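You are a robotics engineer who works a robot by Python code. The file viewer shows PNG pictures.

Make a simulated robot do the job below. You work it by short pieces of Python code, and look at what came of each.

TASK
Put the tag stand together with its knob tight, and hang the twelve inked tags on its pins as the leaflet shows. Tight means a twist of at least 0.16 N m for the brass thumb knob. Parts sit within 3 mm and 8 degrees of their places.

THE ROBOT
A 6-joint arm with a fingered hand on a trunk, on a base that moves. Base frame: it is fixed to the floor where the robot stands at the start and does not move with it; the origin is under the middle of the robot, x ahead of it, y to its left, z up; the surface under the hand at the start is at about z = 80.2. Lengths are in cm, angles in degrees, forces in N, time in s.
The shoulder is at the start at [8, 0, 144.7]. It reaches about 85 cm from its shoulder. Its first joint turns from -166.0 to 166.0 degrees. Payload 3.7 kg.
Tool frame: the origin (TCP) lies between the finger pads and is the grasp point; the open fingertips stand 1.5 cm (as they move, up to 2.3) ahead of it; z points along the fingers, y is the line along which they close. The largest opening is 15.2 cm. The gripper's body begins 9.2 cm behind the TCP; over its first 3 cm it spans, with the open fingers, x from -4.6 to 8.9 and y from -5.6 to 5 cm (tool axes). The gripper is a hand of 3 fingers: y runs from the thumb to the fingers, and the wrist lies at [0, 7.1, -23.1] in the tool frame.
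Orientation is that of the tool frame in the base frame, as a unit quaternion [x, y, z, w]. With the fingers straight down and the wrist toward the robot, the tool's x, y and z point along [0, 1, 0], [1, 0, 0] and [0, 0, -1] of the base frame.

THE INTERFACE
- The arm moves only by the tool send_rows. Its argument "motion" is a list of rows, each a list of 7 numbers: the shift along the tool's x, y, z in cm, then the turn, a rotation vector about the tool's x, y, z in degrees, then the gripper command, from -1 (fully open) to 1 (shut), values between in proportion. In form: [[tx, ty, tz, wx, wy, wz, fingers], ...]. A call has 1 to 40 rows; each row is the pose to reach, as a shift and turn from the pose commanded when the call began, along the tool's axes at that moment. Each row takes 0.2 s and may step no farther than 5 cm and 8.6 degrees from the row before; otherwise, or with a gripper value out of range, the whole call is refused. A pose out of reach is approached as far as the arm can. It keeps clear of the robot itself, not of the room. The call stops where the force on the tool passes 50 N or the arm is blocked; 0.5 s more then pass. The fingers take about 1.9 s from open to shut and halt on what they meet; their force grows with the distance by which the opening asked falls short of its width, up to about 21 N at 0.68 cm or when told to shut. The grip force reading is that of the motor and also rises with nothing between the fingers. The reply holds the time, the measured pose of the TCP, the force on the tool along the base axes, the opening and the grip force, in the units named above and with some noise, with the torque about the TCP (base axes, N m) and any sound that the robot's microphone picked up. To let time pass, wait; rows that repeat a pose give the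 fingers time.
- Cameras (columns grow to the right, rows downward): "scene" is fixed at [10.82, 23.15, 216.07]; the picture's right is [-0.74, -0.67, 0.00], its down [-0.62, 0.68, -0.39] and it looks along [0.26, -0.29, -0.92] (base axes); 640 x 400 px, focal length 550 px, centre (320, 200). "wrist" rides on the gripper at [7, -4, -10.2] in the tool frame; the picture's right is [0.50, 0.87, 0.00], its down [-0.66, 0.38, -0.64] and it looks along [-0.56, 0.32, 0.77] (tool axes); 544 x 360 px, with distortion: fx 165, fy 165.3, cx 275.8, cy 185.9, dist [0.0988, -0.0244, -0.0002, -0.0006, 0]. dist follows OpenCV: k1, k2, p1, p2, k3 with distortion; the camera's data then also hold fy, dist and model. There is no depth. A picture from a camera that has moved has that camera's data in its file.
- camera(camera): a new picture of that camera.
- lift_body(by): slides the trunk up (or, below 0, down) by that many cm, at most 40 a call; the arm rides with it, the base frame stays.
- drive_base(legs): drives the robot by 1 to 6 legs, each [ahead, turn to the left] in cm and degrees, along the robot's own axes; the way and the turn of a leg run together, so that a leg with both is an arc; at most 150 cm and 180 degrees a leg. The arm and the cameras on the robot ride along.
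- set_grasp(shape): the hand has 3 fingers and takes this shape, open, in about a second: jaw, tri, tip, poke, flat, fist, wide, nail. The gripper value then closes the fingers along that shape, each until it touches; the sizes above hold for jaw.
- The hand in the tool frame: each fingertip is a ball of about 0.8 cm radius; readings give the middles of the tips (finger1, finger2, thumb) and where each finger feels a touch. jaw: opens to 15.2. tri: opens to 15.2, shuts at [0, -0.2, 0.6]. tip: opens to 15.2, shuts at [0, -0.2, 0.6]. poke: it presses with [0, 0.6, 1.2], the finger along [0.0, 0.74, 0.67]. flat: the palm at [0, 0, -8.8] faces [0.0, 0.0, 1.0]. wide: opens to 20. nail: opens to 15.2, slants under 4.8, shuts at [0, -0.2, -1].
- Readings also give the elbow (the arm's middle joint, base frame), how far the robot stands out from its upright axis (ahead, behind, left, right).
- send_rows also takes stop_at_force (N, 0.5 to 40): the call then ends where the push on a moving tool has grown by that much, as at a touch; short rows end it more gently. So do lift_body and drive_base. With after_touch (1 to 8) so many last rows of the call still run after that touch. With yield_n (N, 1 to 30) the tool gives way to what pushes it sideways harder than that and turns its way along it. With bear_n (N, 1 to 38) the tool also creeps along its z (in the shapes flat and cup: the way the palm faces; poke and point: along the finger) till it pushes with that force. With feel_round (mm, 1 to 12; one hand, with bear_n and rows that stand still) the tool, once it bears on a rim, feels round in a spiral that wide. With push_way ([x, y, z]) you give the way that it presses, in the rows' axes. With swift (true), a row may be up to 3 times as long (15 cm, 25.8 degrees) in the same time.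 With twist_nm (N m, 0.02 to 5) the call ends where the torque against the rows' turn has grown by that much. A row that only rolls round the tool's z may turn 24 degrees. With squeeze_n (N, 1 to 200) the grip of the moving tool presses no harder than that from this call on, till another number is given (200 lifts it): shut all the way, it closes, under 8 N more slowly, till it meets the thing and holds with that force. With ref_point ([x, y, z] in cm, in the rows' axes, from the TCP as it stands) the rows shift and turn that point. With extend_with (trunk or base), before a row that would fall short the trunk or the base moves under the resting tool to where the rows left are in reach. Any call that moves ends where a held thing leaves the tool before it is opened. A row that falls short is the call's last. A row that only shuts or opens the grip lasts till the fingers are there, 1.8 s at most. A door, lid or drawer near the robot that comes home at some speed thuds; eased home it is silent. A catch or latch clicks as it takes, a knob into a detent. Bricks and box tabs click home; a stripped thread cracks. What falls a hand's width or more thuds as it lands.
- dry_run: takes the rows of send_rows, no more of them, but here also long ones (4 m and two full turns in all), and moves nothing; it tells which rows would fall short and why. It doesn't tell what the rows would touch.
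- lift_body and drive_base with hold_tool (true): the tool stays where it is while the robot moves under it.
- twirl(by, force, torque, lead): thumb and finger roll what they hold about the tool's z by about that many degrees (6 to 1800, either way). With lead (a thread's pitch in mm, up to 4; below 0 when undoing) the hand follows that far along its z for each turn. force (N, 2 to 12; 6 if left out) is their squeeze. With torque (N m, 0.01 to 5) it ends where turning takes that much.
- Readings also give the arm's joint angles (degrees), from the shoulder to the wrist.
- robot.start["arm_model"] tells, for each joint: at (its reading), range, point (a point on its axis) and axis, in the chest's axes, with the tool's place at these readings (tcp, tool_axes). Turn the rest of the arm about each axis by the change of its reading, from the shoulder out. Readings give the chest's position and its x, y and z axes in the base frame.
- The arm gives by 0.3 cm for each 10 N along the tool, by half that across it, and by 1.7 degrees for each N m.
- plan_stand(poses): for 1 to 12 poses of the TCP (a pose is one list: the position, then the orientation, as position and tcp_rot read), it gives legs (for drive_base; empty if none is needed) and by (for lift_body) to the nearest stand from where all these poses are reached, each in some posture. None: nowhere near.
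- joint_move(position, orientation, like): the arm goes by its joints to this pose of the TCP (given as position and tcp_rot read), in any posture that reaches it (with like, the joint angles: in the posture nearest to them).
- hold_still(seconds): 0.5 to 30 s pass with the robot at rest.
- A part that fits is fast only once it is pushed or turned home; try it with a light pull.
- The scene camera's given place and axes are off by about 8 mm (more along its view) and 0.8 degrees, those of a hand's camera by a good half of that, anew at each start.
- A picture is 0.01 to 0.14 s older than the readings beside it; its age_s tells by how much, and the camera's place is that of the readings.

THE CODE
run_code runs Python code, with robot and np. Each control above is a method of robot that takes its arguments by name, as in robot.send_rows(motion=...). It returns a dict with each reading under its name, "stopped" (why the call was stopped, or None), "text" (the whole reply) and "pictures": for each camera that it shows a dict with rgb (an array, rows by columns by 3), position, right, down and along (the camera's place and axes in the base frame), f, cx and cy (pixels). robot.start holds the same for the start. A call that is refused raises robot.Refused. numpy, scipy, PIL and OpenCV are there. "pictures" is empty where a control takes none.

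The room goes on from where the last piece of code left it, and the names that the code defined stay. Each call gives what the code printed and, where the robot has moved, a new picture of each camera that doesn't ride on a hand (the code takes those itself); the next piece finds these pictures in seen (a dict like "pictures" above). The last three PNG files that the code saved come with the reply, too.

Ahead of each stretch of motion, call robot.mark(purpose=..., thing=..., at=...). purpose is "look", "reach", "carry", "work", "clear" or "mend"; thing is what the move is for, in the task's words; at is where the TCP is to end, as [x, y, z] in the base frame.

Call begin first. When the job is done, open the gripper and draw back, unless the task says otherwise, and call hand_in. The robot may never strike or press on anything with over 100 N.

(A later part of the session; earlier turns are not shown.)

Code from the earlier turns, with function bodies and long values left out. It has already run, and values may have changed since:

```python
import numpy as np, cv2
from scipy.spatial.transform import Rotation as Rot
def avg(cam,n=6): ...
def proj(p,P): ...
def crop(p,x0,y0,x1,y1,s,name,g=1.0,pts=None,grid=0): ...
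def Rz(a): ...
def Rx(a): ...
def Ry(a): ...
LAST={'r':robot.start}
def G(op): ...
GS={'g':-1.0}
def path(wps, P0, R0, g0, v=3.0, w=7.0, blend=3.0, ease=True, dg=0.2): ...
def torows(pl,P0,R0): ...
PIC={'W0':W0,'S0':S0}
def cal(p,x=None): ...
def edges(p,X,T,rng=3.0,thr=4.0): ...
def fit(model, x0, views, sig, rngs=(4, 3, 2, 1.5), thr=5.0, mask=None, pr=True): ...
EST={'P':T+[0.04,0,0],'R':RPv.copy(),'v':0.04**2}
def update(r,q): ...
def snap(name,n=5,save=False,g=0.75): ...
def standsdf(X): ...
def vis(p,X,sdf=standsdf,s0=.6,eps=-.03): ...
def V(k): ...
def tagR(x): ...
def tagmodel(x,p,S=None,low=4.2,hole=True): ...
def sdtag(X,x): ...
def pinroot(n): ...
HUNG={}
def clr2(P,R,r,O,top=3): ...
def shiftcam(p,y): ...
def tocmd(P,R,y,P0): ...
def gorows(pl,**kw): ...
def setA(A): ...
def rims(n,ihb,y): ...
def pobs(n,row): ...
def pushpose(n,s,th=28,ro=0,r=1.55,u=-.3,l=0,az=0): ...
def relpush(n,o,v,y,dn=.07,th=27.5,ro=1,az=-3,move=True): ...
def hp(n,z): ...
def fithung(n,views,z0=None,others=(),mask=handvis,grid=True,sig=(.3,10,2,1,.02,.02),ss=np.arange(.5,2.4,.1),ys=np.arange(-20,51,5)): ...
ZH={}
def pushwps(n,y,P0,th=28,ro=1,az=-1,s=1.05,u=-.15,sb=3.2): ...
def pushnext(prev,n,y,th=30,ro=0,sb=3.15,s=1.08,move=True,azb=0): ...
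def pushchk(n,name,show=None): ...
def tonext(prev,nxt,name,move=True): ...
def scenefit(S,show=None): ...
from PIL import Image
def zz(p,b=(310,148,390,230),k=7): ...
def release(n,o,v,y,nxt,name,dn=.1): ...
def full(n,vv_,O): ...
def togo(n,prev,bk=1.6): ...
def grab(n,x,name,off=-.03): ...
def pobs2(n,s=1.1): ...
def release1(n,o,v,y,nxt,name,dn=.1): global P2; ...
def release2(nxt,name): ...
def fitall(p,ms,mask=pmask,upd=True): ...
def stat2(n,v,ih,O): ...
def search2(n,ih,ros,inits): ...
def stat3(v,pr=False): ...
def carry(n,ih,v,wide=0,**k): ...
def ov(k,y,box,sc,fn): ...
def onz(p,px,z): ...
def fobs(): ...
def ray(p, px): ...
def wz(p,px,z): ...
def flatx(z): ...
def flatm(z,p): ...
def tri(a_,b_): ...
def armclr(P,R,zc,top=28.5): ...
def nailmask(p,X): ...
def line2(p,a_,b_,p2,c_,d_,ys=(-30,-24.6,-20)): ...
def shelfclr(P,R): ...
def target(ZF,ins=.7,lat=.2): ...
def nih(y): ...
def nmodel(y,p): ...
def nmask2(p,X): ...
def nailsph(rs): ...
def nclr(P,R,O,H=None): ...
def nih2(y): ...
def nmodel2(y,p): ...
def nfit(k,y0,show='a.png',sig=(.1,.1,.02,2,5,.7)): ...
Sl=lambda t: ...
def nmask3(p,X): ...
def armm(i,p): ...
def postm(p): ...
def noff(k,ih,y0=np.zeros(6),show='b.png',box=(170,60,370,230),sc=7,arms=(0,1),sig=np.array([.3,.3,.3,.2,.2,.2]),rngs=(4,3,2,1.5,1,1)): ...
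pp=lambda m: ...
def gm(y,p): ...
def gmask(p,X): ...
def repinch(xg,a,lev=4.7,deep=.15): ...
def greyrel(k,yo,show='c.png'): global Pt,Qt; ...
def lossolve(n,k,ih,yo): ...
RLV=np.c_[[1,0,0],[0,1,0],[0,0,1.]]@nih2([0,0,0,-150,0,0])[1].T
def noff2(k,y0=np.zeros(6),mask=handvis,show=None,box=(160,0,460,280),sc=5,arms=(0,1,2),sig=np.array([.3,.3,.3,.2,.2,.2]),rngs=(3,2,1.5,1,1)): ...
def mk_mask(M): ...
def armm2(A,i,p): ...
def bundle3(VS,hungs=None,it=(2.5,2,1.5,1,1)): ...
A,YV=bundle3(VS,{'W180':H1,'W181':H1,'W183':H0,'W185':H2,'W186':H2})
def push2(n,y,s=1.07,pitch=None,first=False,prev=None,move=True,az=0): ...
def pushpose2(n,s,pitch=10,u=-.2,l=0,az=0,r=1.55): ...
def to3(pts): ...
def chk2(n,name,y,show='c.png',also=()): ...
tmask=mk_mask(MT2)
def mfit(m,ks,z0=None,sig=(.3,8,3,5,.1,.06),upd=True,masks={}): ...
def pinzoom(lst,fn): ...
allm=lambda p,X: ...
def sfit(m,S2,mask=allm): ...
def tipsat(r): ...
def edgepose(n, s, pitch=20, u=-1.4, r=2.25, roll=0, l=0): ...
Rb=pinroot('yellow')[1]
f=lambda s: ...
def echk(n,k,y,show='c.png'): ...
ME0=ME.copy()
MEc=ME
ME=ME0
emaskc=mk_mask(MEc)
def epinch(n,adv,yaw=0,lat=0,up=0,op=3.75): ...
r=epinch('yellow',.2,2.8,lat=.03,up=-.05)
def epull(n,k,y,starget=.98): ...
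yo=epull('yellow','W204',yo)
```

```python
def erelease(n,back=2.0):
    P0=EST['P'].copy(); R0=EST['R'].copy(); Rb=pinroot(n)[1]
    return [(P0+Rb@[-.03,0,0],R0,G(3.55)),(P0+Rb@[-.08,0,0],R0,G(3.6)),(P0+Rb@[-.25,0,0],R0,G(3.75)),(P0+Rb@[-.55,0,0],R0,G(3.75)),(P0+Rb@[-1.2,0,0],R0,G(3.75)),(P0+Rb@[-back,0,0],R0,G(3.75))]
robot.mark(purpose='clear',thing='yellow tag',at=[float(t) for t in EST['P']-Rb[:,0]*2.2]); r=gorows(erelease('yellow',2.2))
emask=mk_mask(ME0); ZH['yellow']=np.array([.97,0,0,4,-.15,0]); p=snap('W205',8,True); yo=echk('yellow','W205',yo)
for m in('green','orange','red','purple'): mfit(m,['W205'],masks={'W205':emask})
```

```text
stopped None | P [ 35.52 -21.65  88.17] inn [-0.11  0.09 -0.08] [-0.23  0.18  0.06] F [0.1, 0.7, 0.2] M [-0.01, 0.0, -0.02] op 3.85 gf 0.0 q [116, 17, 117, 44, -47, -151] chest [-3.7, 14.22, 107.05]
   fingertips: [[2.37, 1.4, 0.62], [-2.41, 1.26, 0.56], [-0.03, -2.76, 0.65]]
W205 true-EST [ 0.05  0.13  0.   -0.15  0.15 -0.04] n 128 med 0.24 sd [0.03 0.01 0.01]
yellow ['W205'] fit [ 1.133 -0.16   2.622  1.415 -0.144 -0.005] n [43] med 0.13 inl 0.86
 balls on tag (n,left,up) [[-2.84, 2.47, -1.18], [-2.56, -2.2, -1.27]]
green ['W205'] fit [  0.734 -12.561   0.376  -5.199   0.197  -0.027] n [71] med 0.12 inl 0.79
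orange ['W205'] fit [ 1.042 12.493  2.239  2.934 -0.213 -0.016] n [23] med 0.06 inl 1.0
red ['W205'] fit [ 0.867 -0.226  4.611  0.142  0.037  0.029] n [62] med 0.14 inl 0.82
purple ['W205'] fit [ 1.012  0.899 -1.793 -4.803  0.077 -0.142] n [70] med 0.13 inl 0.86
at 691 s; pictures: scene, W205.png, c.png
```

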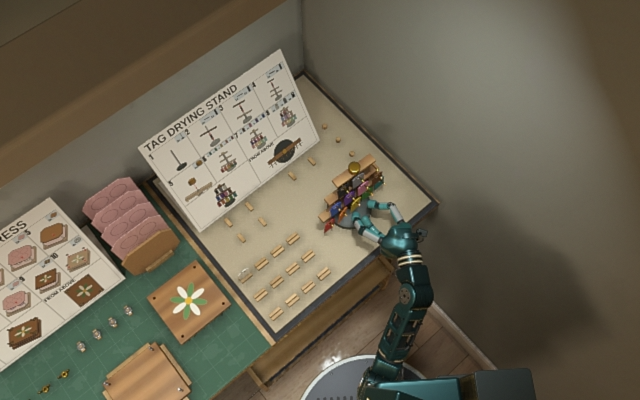

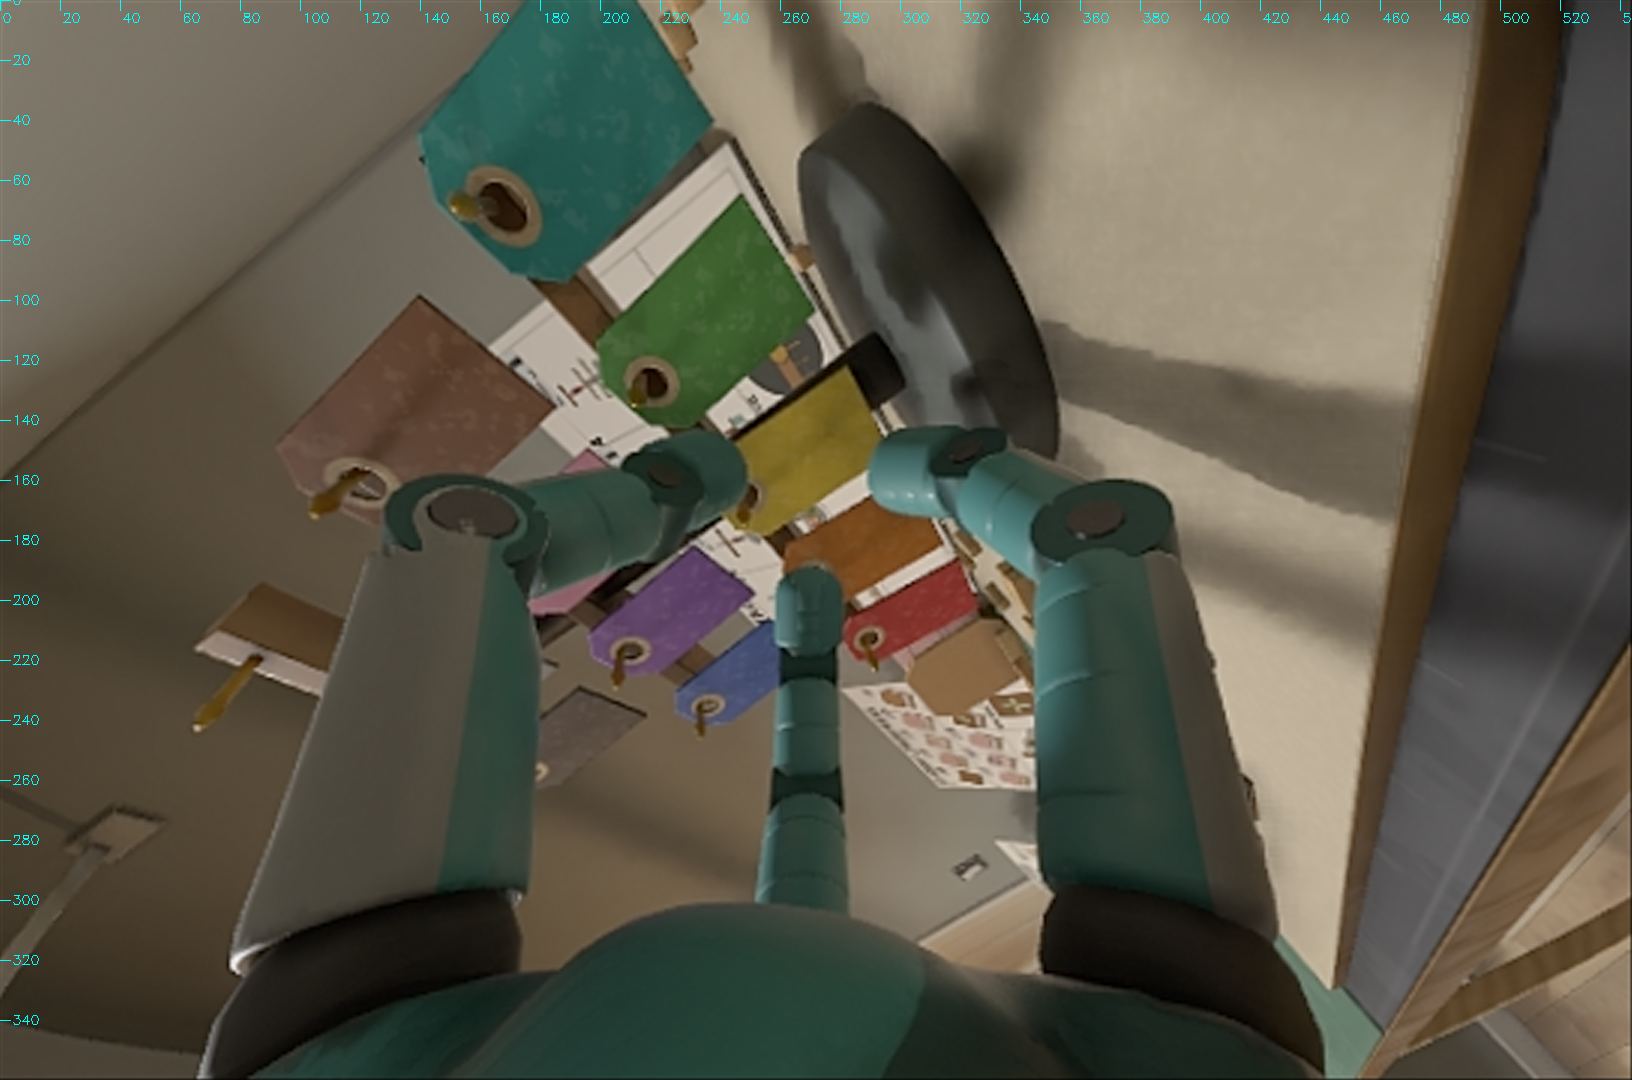

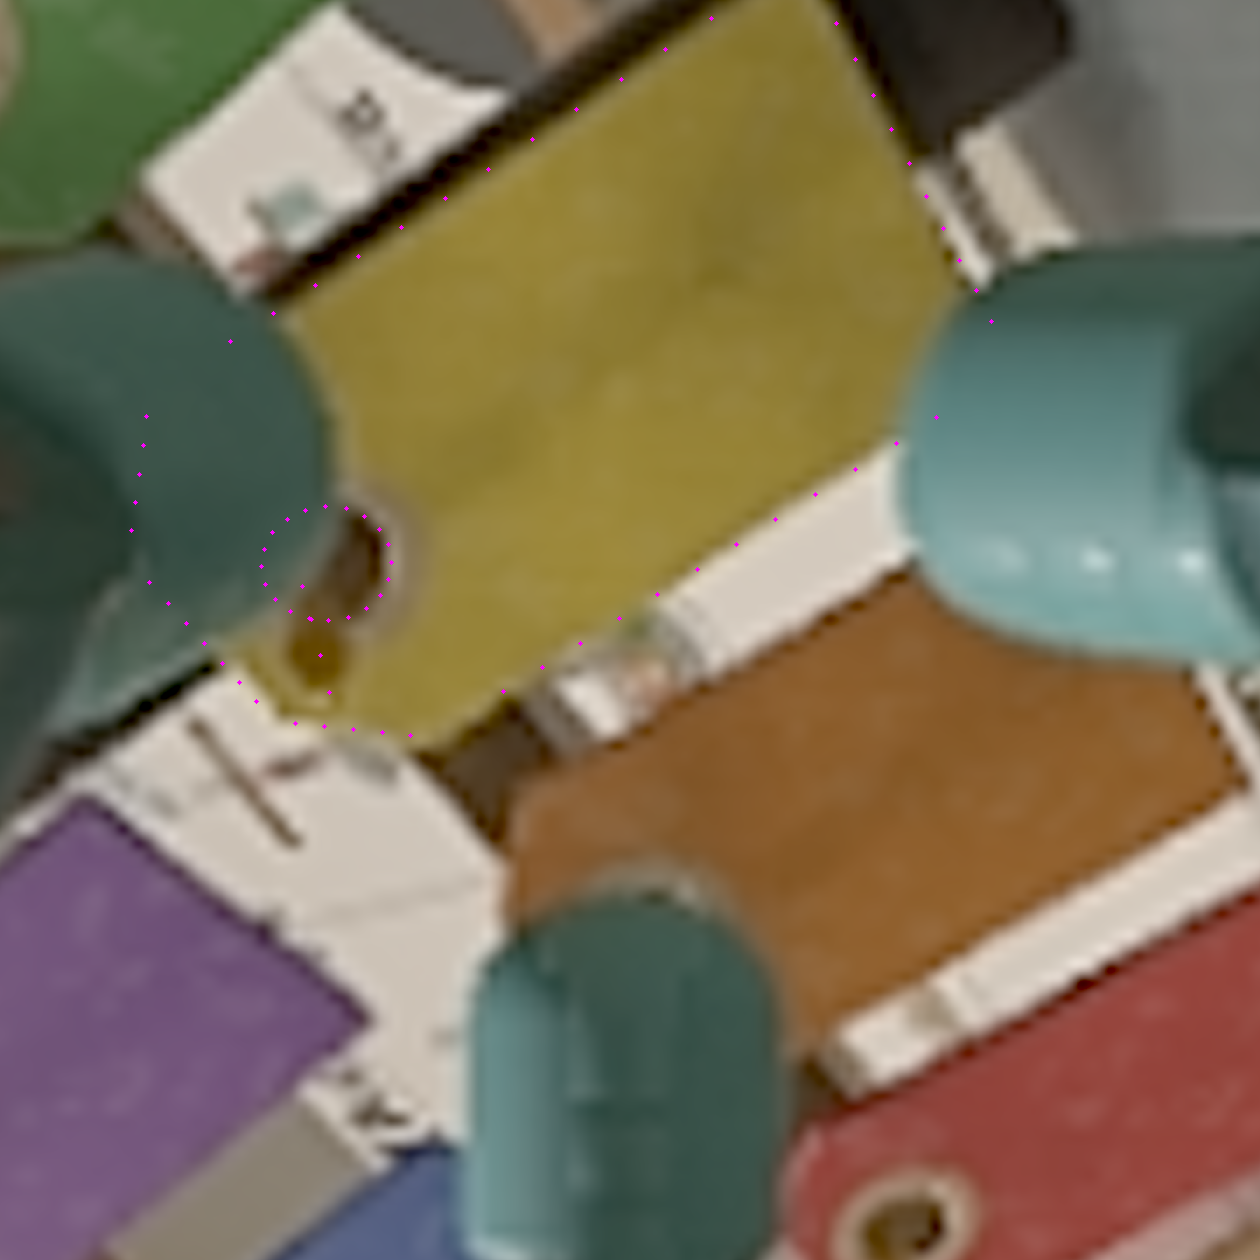

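```python
for m in('teal','brown'): mfit(m,['W205'],masks={'W205':emask})
def eapproach(n,y,k,nb=-1.35,pitch=24,op=3.6,move=True,via=None):
    z=ZH[n]; x=hp(n,z*[1,1,0,1,1,1]); a,Rb=pinroot(n); P0,R0=EST['P'].copy(),EST['R'].copy(); T_=tipsat(op/2+.8); m=(T_[1]+T_[2])/2
    R=Rb@Rz(z[1])@Rx(z[3]*.7)@Ry(pitch)@RLV; c=x[:3]+tagR(x)@[nb,0,-1.3]; s_=-(c-a)@Rb[:,0]
    f=lambda ds:(*tocmd(c-Rb[:,0]*ds-R@m,R,y,P0),G(op))
    wps=(via or [])+[f(3.9-s_),f(.6),f(0)]; pl=path(wps,P0,R0,GS['g'],[1.6]*len(via or [])+[1.6,.7,.35],7,1.2,True,.2); O=fobs(); O.pop(n)
    ms=[clr2(P+y[:3],R,.8+(1-g)*3.8,O,1)[0] for P,R,g in pl]; t=robot.dry_run(motion=torows(pl,P0,R0))['text']; print(n,len(pl),min(ms),ms[-1])
    if min(ms)[0]<.03 or 'every row is in reach' not in t or not move: print('NOT MOVED',t,ms); return None
    robot.mark(purpose='mend',thing=n+' tag',at=[float(t) for t in pl[-1][0]]); gorows(pl); snap(k,6); return echk(n,k,y)
y_=eapproach('teal',np.array([.05,.11,.03,0,.05,-.04]),'W206')
```

```text
teal ['W205'] fit [ 0.576 -5.179  5.142  2.672 -0.024 -0.094] n [47] med 0.54 inl 0.47
brown ['W205'] fit [ 0.914  5.093 -2.15  -5.865  0.184 -0.126] n [42] med 0.08 inl 1.0
teal 11 (-0.03, 'green/f2') (-0.03, 'green/f2')
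NOT MOVED every row is in reach
fingertips at the last pose, as now bent (base frame): [[35.5, -30.1, 85.4], [37.6, -28.4, 89.2], [36.5, -32.9, 89.1]] [(1.17, 'pins/thumb'), (0.66, 'pins/thumb'), (1.03, 'pins/f2'), (1.28, 'pins/thumb'), (0.54, 'pins/f2'), (0.92, 'pins/f2'), (0.94, 'pins/f2'), (0.47, 'pins/f2'), (0.18, 'pins/f2'), (0.04, 'pins/f2'), (-0.03, 'green/f2')]
at 691 s; pictures: scene
```

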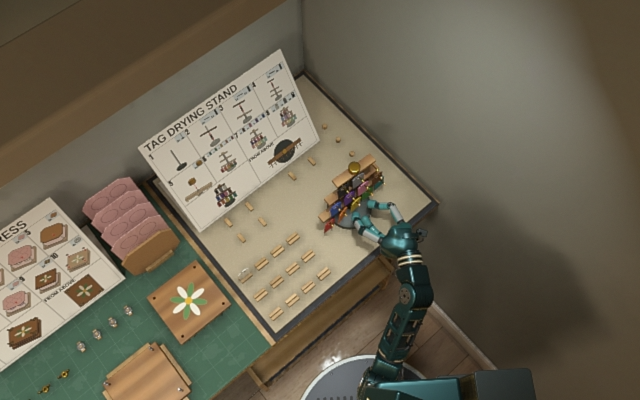

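```python
ZH['teal']=np.array([.74,0,0,5,-.19,-.03]); HUNG['teal']=hp('teal',ZH['teal']); ZH['brown']=np.array([1.02,0,0,-5,.15,-.08]); HUNG['brown']=hp('brown',ZH['brown'])
y_=eapproach('teal',np.array([.05,.11,.03,0,.05,-.04]),'W206',pitch=28)
```

```text
teal 11 (0.44, 'green/f2') (0.44, 'green/f2')
stopped None | P [ 35.77 -30.68  88.26] inn [ 0.05 -0.01 -0.03] [-0.07 -0.04 -0.15] F [0.2, -0.1, -0.8] M [0.04, 0.01, 0.0] op 3.8 gf 0.1 q [118, 34, 100, 37, -57, -153] chest [-3.68, 14.21, 107.05]
   fingertips: [[2.3, 1.28, 0.62], [-2.41, 1.26, 0.56], [-0.03, -2.76, 0.65]]
W206 true-EST [-0.08  0.12  0.   -0.   -0.04 -0.11] n 136 med 0.31 sd [0.04 0.02 0.02]
teal ['W206'] fit [ 0.597 10.817 -1.019  0.674 -0.142 -0.029] n [55] med 0.38 inl 0.58
 balls on tag (n,left,up) [[-1.09, 2.52, -1.06], [-1.92, -2.07, -1.36]]
at 694 s; pictures: scene, c.png
```

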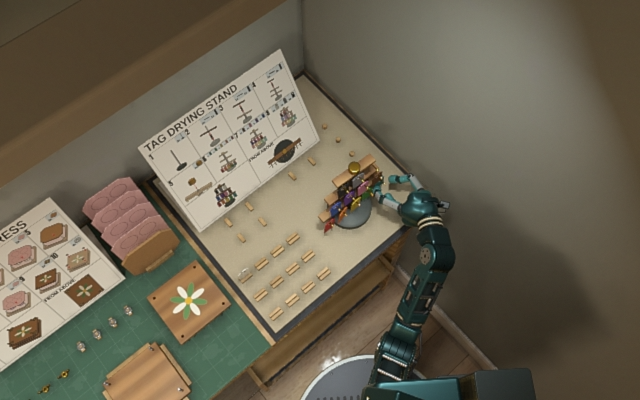

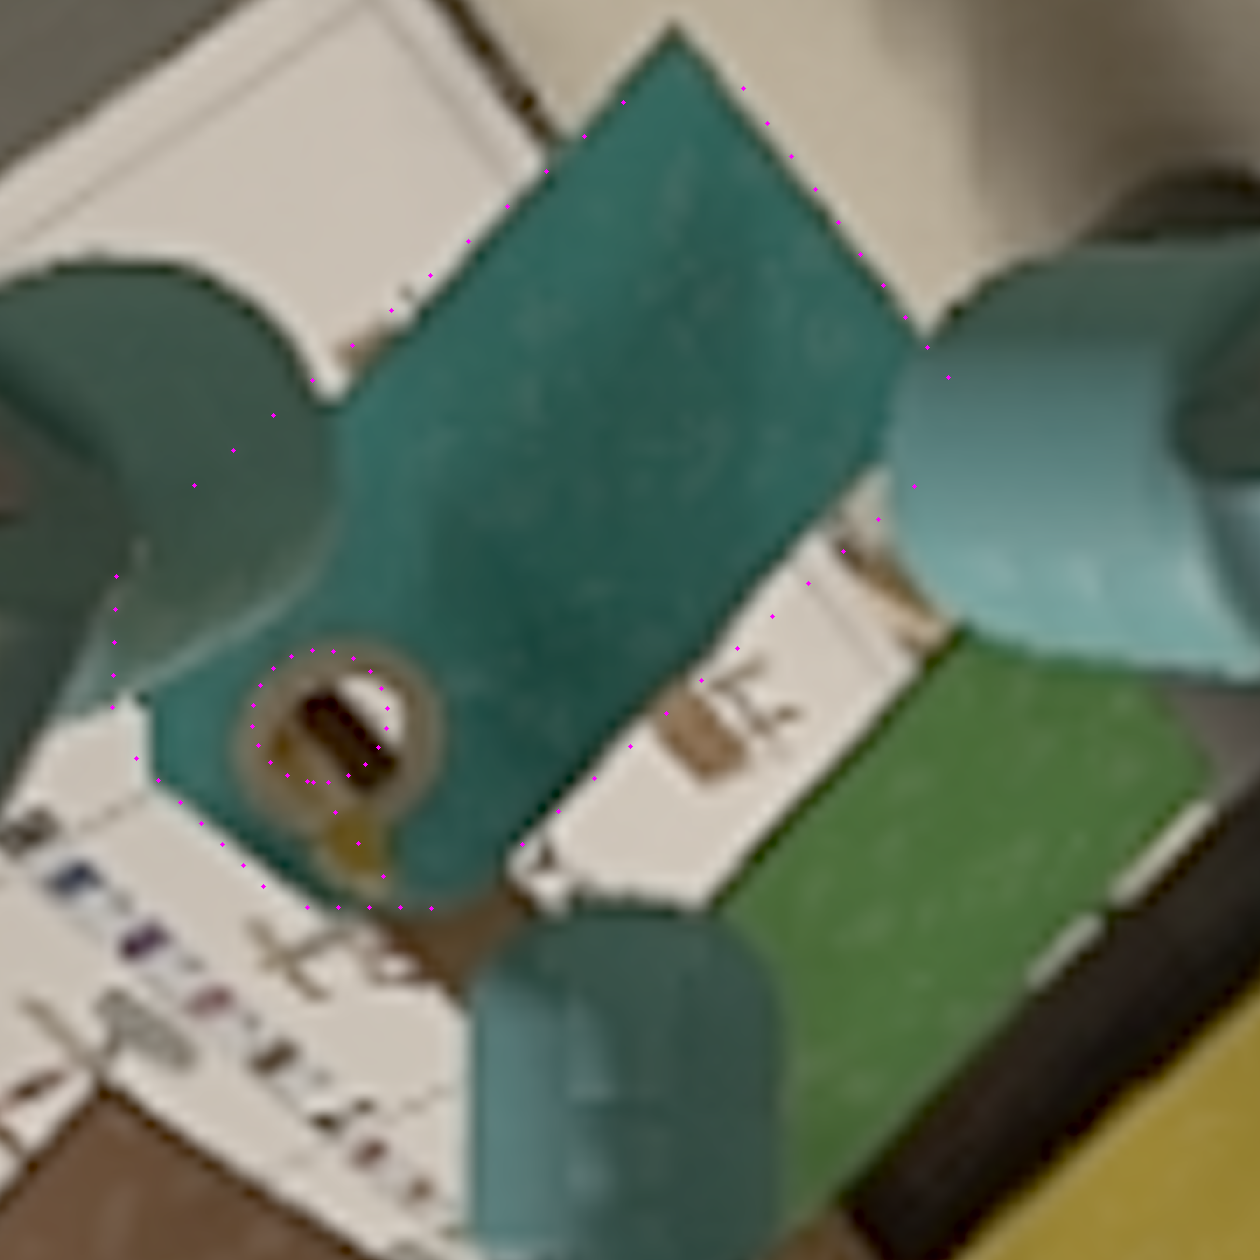

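```python
def mfit(m,ks,z0=None,sig=(.3,8,3,5,.1,.06),upd=True,masks={},multi=True):
    vs=[shiftcam(V(k),YV[k]) for k in ks]; z0=(ZH[m] if z0 is None else np.array(z0,float)).copy(); z0[5]=-.04
    mk={id(PIC[k]):masks.get(k,tmask) for k in ks}; others=[HUNG[k] for k in HUNG if k!=m]; sdf=lambda Y:np.minimum.reduce([standsdf(Y)]+[sdtag(Y,x)-.08 for x in others])
    mod=lambda z,p:tagmodel(hp(m,z),p,low=5.75); OKV={id(p['raw']):vis(p,mod(z0,p)[0],sdf) for p in vs}; mask=lambda p,X:OKV[id(p['raw'])]&mk[id(p['raw'])](p,X)
    def sc(z):
        t=0;k=0
        for p in vs:
            X,T=mod(z,p); e,n_,ok=edges(p,X,T,1,3); m_=mask(p,X)&(proj(p,X)[:,1]>3)&(proj(p,X)[:,0]<540); r=((proj(p,X)-e)*n_).sum(1); t+=(np.exp(-(r/.4)**2)*(ok&m_)).sum(); k+=m_.sum()
        return t/(k+3),k
    st=[z0]+([np.r_[z0[0],yw,0,ro,-.035*ro,-.04] for ro in(-6,-3,0,3,6) for yw in (0,)] if multi else []); R_=[]
    for z in st:
        z=fit(mod,z,vs,sig,rngs=(2,1.2,1),thr=3,mask=mask,pr=False); R_.append((*sc(z),z))
    R_.sort(key=lambda t:-t[0]); q,k,z=R_[0]; print('%-7s'%m,ks,'s,yaw,tilt,roll,l,u',np.round(z,2),'score %.2f n %d'%(q,k))
    if upd: ZH[m]=z; HUNG[m]=hp(m,z)
    return z
yo=echk('teal','W206',np.array([.03,.11,.03,0,.05,-.04]))
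for m in('green','yellow','brown','pink'): mfit(m,['W206'],masks={'W206':emask},upd=False)
for m in('teal','green','yellow','orange','red','blue'): mfit(m,['W205'],masks={'W205':emask},upd=False)
```

```text
W206 true-EST [-0.08  0.12  0.   -0.   -0.03 -0.1 ] n 136 med 0.3 sd [0.04 0.02 0.02]
teal    ['W206'] s,yaw,tilt,roll,l,u [ 0.47 -1.04  0.18 -5.36  0.19 -0.04] score 0.67 n 60
 balls on tag (n,left,up) [[-1.7, 1.95, -0.87], [-1.56, -2.65, -1.67]]
green   ['W206'] s,yaw,tilt,roll,l,u [ 0.71 -6.86  1.03 -4.1   0.11 -0.04] score 0.80 n 22
yellow  ['W206'] s,yaw,tilt,roll,l,u [ 1.    2.35  3.21 -0.11  0.06 -0.01] score 0.70 n 71
brown   ['W206'] s,yaw,tilt,roll,l,u [ 0.86  1.42 -0.4  -5.71  0.21 -0.12] score 0.61 n 71
pink    ['W206'] s,yaw,tilt,roll,l,u [ 0.88 -0.1   1.48 -4.3   0.21  0.01] score 0.66 n 49
teal    ['W205'] s,yaw,tilt,roll,l,u [ 0.28  2.55  7.34 -5.31  0.28 -0.03] score 0.63 n 62
green   ['W205'] s,yaw,tilt,roll,l,u [  0.76 -12.87   0.31  -5.14   0.19  -0.02] score 0.68 n 71
yellow  ['W205'] s,yaw,tilt,roll,l,u [ 1.04  1.23  1.9   1.43 -0.08 -0.02] score 0.65 n 43
orange  ['W205'] s,yaw,tilt,roll,l,u [ 1.04 12.53  2.29  2.88 -0.21 -0.01] score 0.79 n 24
red     ['W205'] s,yaw,tilt,roll,l,u [ 1.11 -0.77  1.49  4.3  -0.26 -0.01] score 0.75 n 61
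blue    ['W205'] s,yaw,tilt,roll,l,u [ 1.33  0.48  0.58 -6.41 -0.   -0.14] score 0.71 n 54
at 694 s; pictures: c.png
```

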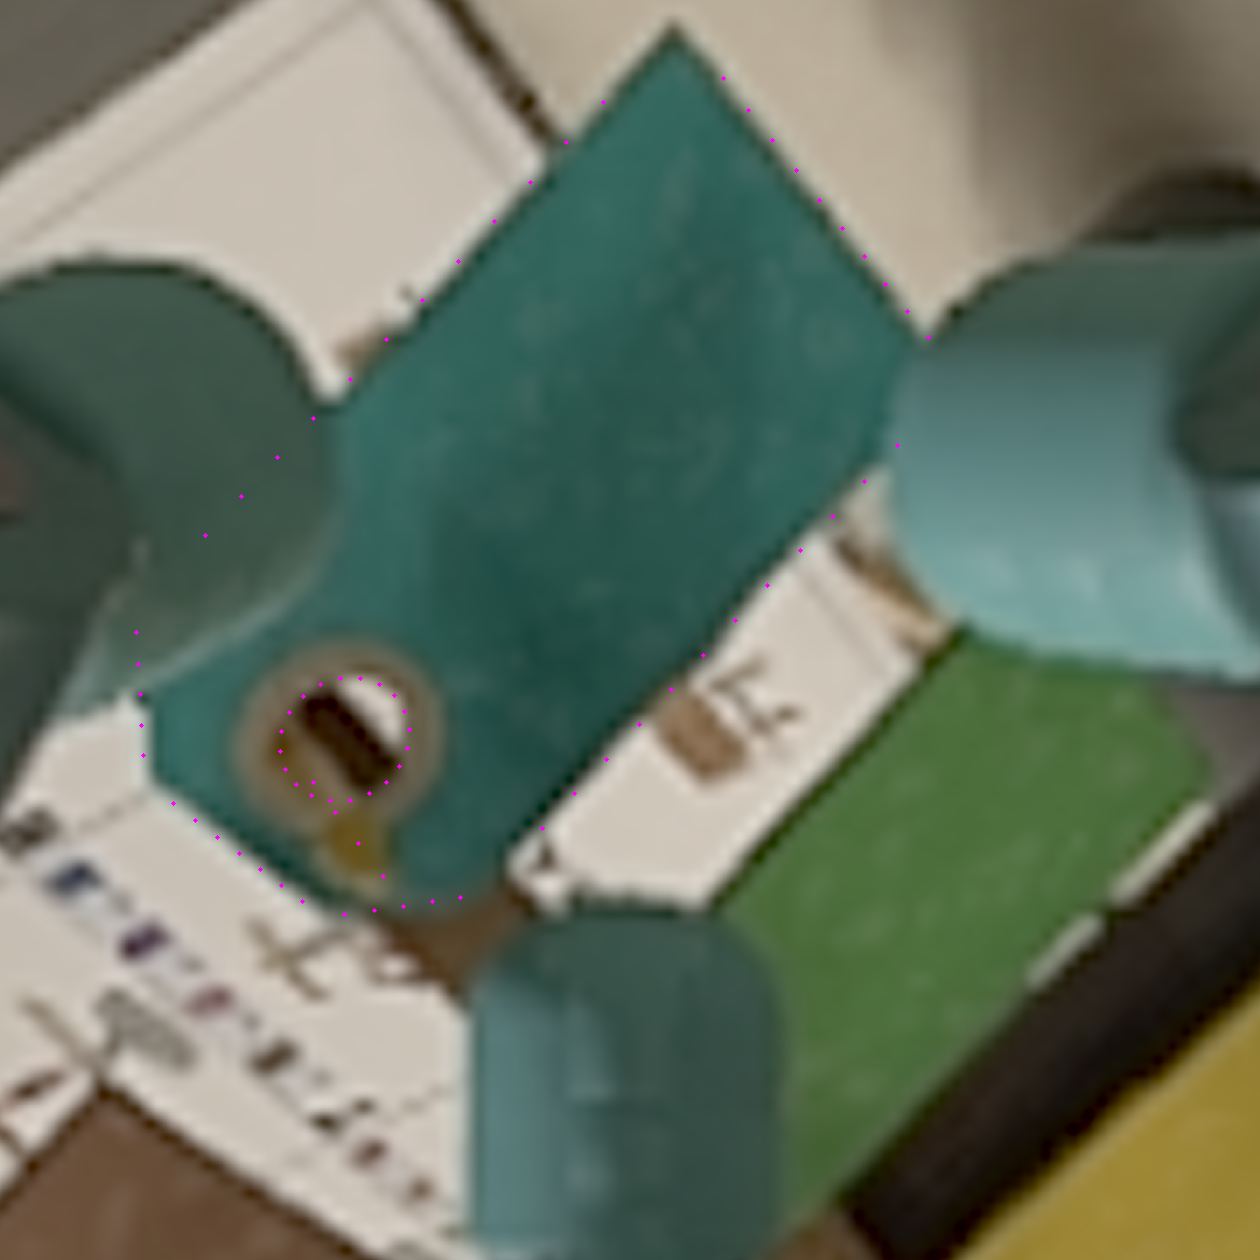

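```python
ZH['red']=np.array([1.05,0,0,4.3,-.2,-.03]); ZH['yellow']=np.array([1.02,1,0,1,-.03,-.02])
for m in('red','yellow'): HUNG[m]=hp(m,ZH[m])
A2,Y2_=bundle3({'W205':emask,'W206':emask,'W202':emask},it=(2.5,1.5,1,1))
S=cal(avg('scene',16)); S0=V('S9'); d=np.abs(S['rgb']-S0['rgb']).sum(2)
a=crop(S0,312,150,395,240,9,None,g=.7); b=crop(S,312,150,395,240,9,None,g=.7); Image.fromarray(np.hstack([a,b])).save('s.png')
for nm,(x0,y0,x1,y1) in {'bottom left end':(316,211,324,222),'middle left end':(322,194,332,206),'top left end':(330,176,340,188),'top right end':(362,152,377,164),'foot':(335,222,352,231)}.items():
    g0=S0['rgb'][y0:y1,x0:x1].mean(2).astype(np.float32); g1=S['rgb'].mean(2).astype(np.float32); gy,gx=np.gradient(g0); e=g1[y0:y1,x0:x1]-g0
    s_=np.linalg.lstsq(np.c_[gx.ravel(),gy.ravel(),np.ones(g0.size),g0.ravel()],-e.ravel(),rcond=None)[0]; print(nm,'shift px',np.round(s_[:2],2))
```

```text
[[ 41.38 -22.37 104.72 -10.86]
 [ 41.45 -22.41  97.48 -10.16]
 [ 41.38 -22.5   90.25  -8.41]] sd yaw [0.57 0.24 0.19]
W205 [ 0.02  0.09  0.02 -0.05  0.08  0.02] 106 0.19
W206 [-0.    0.01 -0.03  0.09 -0.05  0.01] 124 0.25
W202 [-0.02  0.07  0.03  0.11  0.08 -0.  ] 115 0.19
bottom left end shift px [ 0.02 -0.14]
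middle left end shift px [0.1  0.11]
top left end shift px [ 0.13 -0.01]
top right end shift px [-0.13 -0.03]
foot shift px [0.99 0.4 ]
at 694 s; pictures: s.png
```

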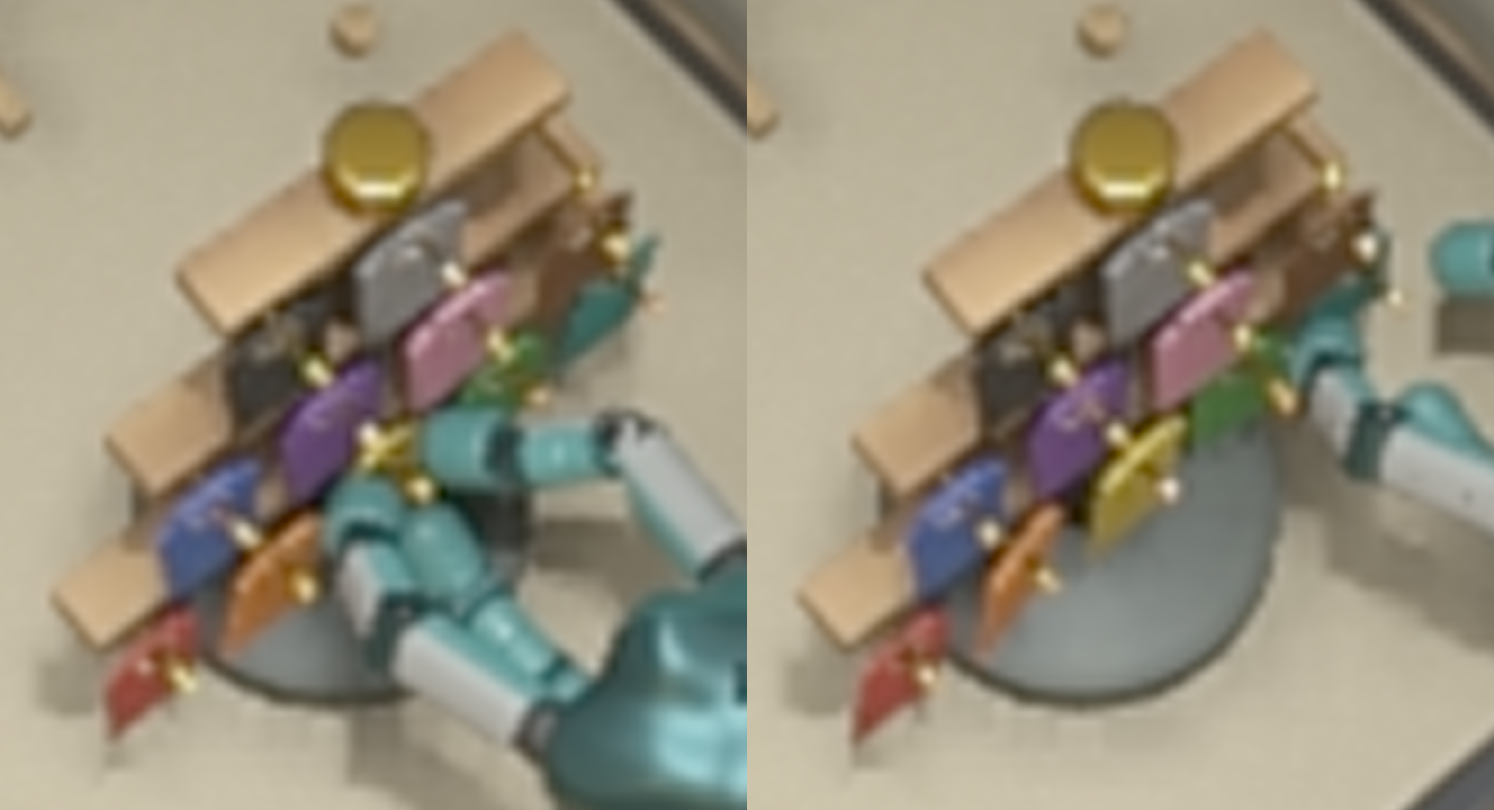

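```python
setA(A2); YV.update(Y2_)
for m in ZH: HUNG[m]=hp(m,ZH[m])
yo=YV['W206'].copy(); mfit('teal',['W206'],masks={'W206':emask}); mfit('green',['W205','W206'],masks={'W205':emask,'W206':emask})
def epinch2(n,k,y,nb=-.84,pitch=28,op=3.6,move=True):
    z=ZH[n]; x=hp(n,z*[1,1,0,1,1,1]); a,Rb=pinroot(n); P0,R0=EST['P'].copy(),EST['R'].copy(); T_=tipsat(2.3); m=(T_[1]+T_[2])/2
    R=Rb@Rz(z[1])@Rx(z[3]*.8)@Ry(pitch)@RLV; c=x[:3]+tagR(x)@[nb,0,-1.35]; P,R=tocmd(c-R@m,R,y,P0); d=Rb.T@(P-P0); print('move',np.round(d,2),np.round(np.degrees(Rot.from_matrix(Rb.T@R@R0.T@Rb).as_rotvec()),1))
    pl=path([(P-Rb[:,0]*min(.42,max(0,d[0])),R,G(op)),(P,R,G(op))],P0,R0,GS['g'],[.3,.2],5,0,False,.2); O=fobs(); O.pop(n); print(clr2(P+y[:3],R,op/2+.8,O,3))
    if not move: return
    r=gorows(pl+[(P,R,G(op)),(P,R,G(2.5)),(P,R,G(2.5))],squeeze_n=3); global emask
    snap(k,6); e0=emask; emask=emaskc; y=echk(n,k,y); emask=e0; return y
y_=epinch2('teal','W207',yo)
```

```text
teal    ['W206'] s,yaw,tilt,roll,l,u [ 0.39 -1.3   0.64 -5.51  0.17 -0.09] score 0.66 n 60
green   ['W205', 'W206'] s,yaw,tilt,roll,l,u [  0.65 -12.05   1.27  -5.53   0.22  -0.05] score 0.64 n 94
move [0.98 0.2  0.12] [-8.   0.2 -0.9]
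[(-0.45, 'green/f2'), (-0.38, 'pins/f2'), (0.32, 'stand/f2')]
stopped None | P [ 36.76 -30.6   88.39] inn [-0.02  0.08  0.04] [ 0.27 -0.16  0.13] F [-0.7, -0.8, -1.3] M [0.05, -0.04, 0.01] op 2.45 gf 0.2 q [116, 32, 102, 35, -52, -158] chest [-3.7, 14.19, 107.05]
   mean force: [-0.7, -0.59, 1.24] | fingertips: [[1.67, 0.99, 0.64], [-1.63, 0.92, 0.55], [-0.01, -2.03, 0.58]] | touch: [-, [-3.31, 2.65, -0.52], -]
W207 true-EST [-0.1  -0.    0.08  0.23 -0.07  0.01] n 120 med 0.33 sd [0.04 0.02 0.01]
teal    ['W207'] s,yaw,tilt,roll,l,u [ 0.49 -0.66 -1.13 -6.24  0.12 -0.09] score 0.68 n 53
 balls on tag (n,left,up) [[-0.97, 1.66, -1.31], [-0.94, -1.7, -1.37]]
at 697 s; pictures: scene, c.png
```

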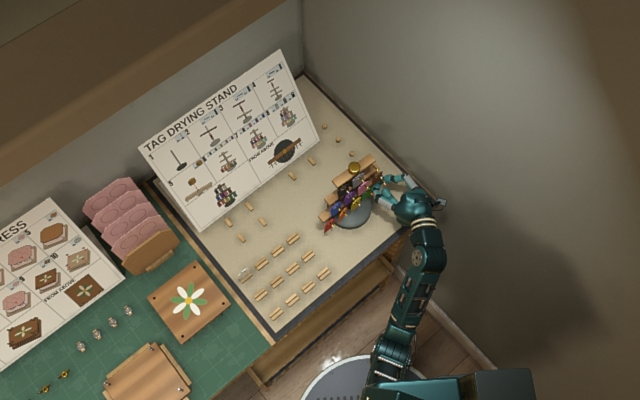

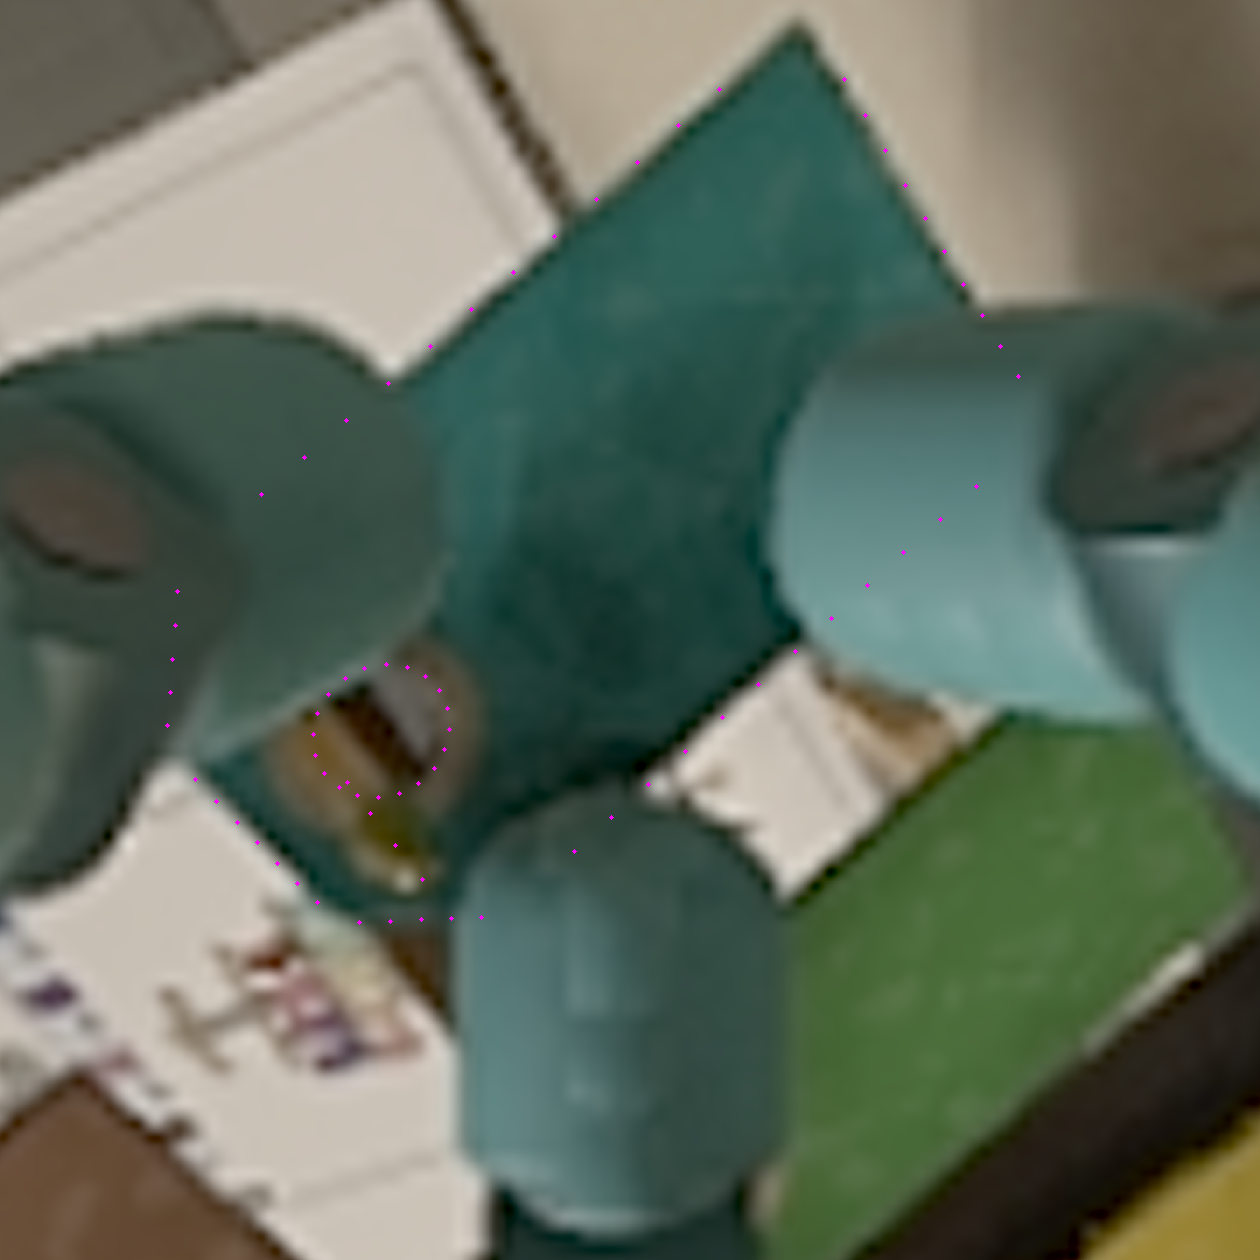

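```python
def epose(n,nb,pitch,lev,roll,r=2.3):
    z=ZH[n]; x=hp(n,z*[1,1,0,1,1,1]); a,Rb=pinroot(n); T_=tipsat(r); m=(T_[1]+T_[2])/2
    R=Rb@Rz(z[1])@Rx(roll)@Ry(pitch)@RLV; return x[:3]+tagR(x)@[nb,0,-lev]-R@m,R
O=fobs(); O.pop('teal'); y7=YV['W207']; print('now',clr2(EST['P']+y7[:3],EST['R'],1.9,O,3))
ZH['teal'][0]=.45
for pt,lev,ro in((36,.9,0),(40,.85,0),(45,.75,0),(40,.85,-3),(40,.9,3)):
    P,R=epose('teal',-.82,pt,lev,ro); print(pt,lev,ro,clr2(P,R,2.6,O,4),clr2(P,R,2.1,O,2),armclr(P,R,107.05,25.3)[0])
```

```text
now [(0.09, 'pins/f2'), (0.11, 'green/f2'), (0.63, 'stand/f2')]
36 0.9 0 [(-0.31, 'green/f2'), (-0.06, 'brown/f2'), (0.31, 'pins/f2'), (0.34, 'stand/f2')] [(-0.0, 'green/f2'), (0.18, 'brown/f2')] [115, 38, 100, 29, -64, -153]
40 0.85 0 [(-0.31, 'green/f2'), (-0.22, 'brown/f2'), (0.34, 'stand/f2'), (0.38, 'pink/f2')] [(-0.01, 'green/f2'), (0.02, 'brown/f2')] [114, 40, 100, 26, -68, -154]
45 0.75 0 [(-0.43, 'brown/f2'), (-0.3, 'green/f2'), (0.23, 'pink/f2'), (0.33, 'stand/f2')] [(-0.19, 'brown/f2'), (0.0, 'green/f2')] [112, 43, 99, 22, -73, -154]
40 0.85 -3 [(-0.38, 'green/f2'), (-0.1, 'brown/f2'), (0.19, 'pins/f2'), (0.34, 'stand/f2')] [(-0.06, 'green/f2'), (0.12, 'brown/f2')] [113, 39, 101, 25, -66, -156]
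40 0.9 3 [(-0.28, 'brown/f2'), (-0.26, 'green/f2'), (0.34, 'stand/f2'), (0.46, 'pink/f2')] [(-0.04, 'brown/f2'), (0.04, 'green/f2')] [114, 41, 99, 27, -70, -152]
at 697 s; pictures: none, as the robot has not moved
```

```python
def epinch3(n,k,y,nb=-.8,pitch=34,lev=.92,roll=0,op=3.55,back=.5):
    global emask
    Rb=pinroot(n)[1]; P0,R0=EST['P'].copy(),EST['R'].copy(); Pt_,Rt2=epose(n,nb,pitch,lev,roll); P,R=tocmd(Pt_,Rt2,y,P0); O=fobs(); O.pop(n)
    w=([(P0-Rb[:,0]*back+[0,0,.15],R0,GS['g'])] if back else [])+[(P-Rb[:,0]*.5,R,G(op)),(P,R,G(op))]
    pl=path(w,P0,R0,GS['g'],[.3]*(len(w)-1)+[.2],5,0,False,.08); cl=clr2(Pt_,Rt2,op/2+.8,O,4); print(len(pl),cl)
    if any(v<.22 and k_.split('/')[0] in('pins','stand','foot','wall','table') for v,k_ in cl): print('NOT MOVED'); return
    r=gorows(pl+[(P,R,G(op)),(P,R,G(2.5)),(P,R,G(2.5))],squeeze_n=3)
    snap(k,6); e0=emask; emask=emaskc; y=echk(n,k,y); emask=e0; return y
y_=epinch3('teal','W208',(y7+YV['W206'])/2)
```

```text
6 [(-0.29, 'green/f2'), (0.01, 'brown/f2'), (0.28, 'pins/f2'), (0.34, 'stand/f2')]
stopped None | P [ 36.72 -30.6   88.91] inn [-0.05 -0.07  0.15] [ 0.01 -0.38 -0.18] F [-0.5, 0.6, 0.5] M [0.0, 0.0, -0.03] op 2.55 gf 0.1 q [115, 37, 101, 30, -62, -153] chest [-3.69, 14.21, 107.05]
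   mean force: [-0.05, -0.16, -0.1] | fingertips: [[1.67, 0.99, 0.64], [-1.75, 0.99, 0.63], [-0.02, -2.12, 0.64]]
W208 true-EST [-0.09 -0.    0.06  0.03 -0.   -0.05] n 136 med 0.33 sd [0.03 0.02 0.01]
teal    ['W208'] s,yaw,tilt,roll,l,u [ 0.06  0.88  2.7   7.2  -0.26 -0.03] score 0.53 n 46
 balls on tag (n,left,up) [[-1.2, 2.0, -1.34], [-1.27, -1.53, -0.85]]
at 700 s; pictures: scene, c.png
```

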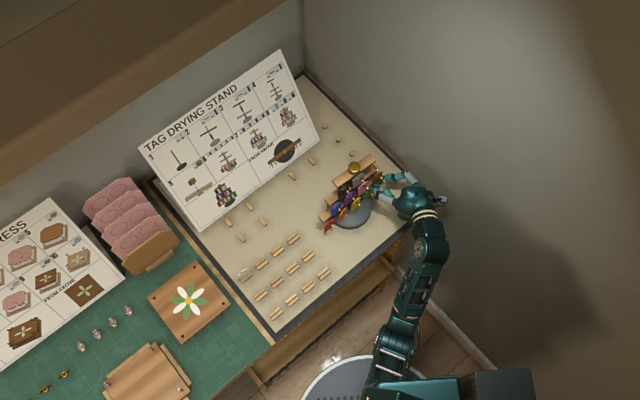

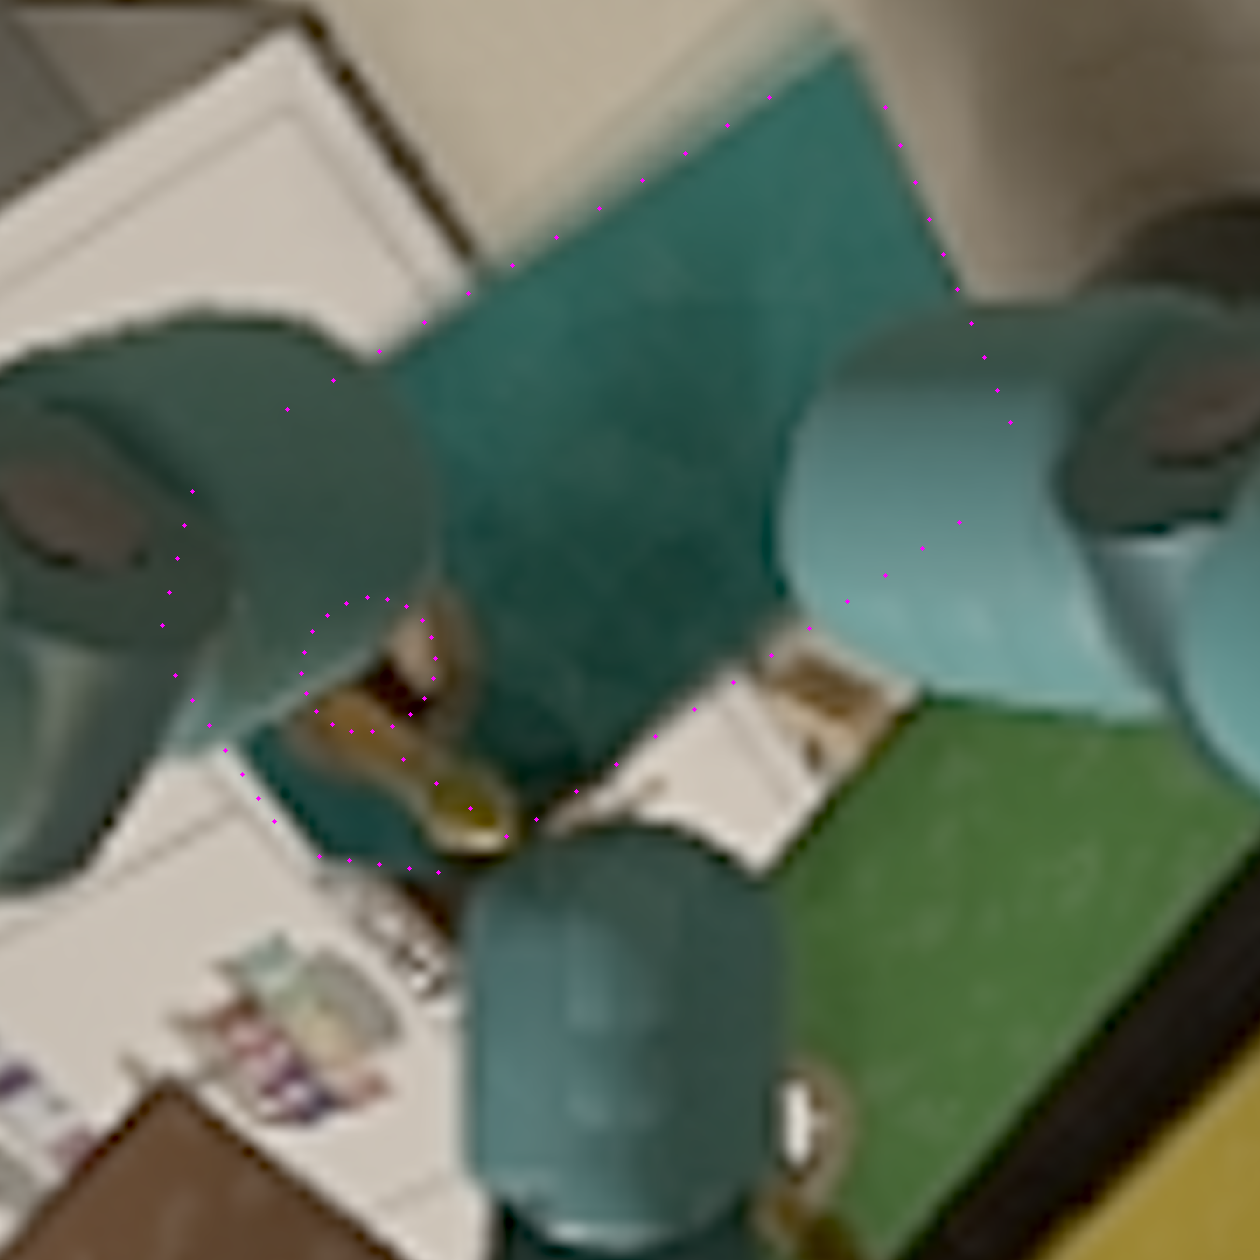

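```python
p=snap('W209',8,True); e0=emask; emask=emaskc; ZH['teal']=np.array([.15,0,0,5,-.2,-.03]); y9=echk('teal','W209',YV['W208']); emask=e0
for m in('green','yellow','brown','pink','orange','red'): mfit(m,['W209'],masks={'W209':emaskc},upd=False)
S=cal(avg('scene',8)); crop(S,312,150,395,240,12,'s.png',g=.7)
```

```text
W209 true-EST [-0.06  0.01  0.05  0.03 -0.04 -0.05] n 142 med 0.36 sd [0.03 0.02 0.01]
teal    ['W209'] s,yaw,tilt,roll,l,u [ 0.12  0.05  2.38  3.25 -0.2  -0.03] score 0.60 n 49
 balls on tag (n,left,up) [[-1.14, 1.97, -1.2], [-1.15, -1.58, -0.95]]
green   ['W209'] s,yaw,tilt,roll,l,u [ 0.43  3.52 -0.54 -4.53  0.26  0.03] score 0.77 n 23
yellow  ['W209'] s,yaw,tilt,roll,l,u [ 0.92  2.32  1.83 -0.14 -0.02  0.  ] score 0.58 n 71
brown   ['W209'] s,yaw,tilt,roll,l,u [ 0.94  0.02 -0.11 -5.46  0.16 -0.11] score 0.65 n 68
pink    ['W209'] s,yaw,tilt,roll,l,u [ 0.83  0.17 -0.51 -5.17  0.19 -0.04] score 0.62 n 47
orange  ['W209'] s,yaw,tilt,roll,l,u [ 0.98 12.89 -1.44  4.98 -0.24  0.02] score 0.60 n 67
red     ['W209'] s,yaw,tilt,roll,l,u [ 1.02 -0.17 -0.81  6.86 -0.24 -0.12] score 0.59 n 53
at 700 s; pictures: W209.png, c.png, s.png
```

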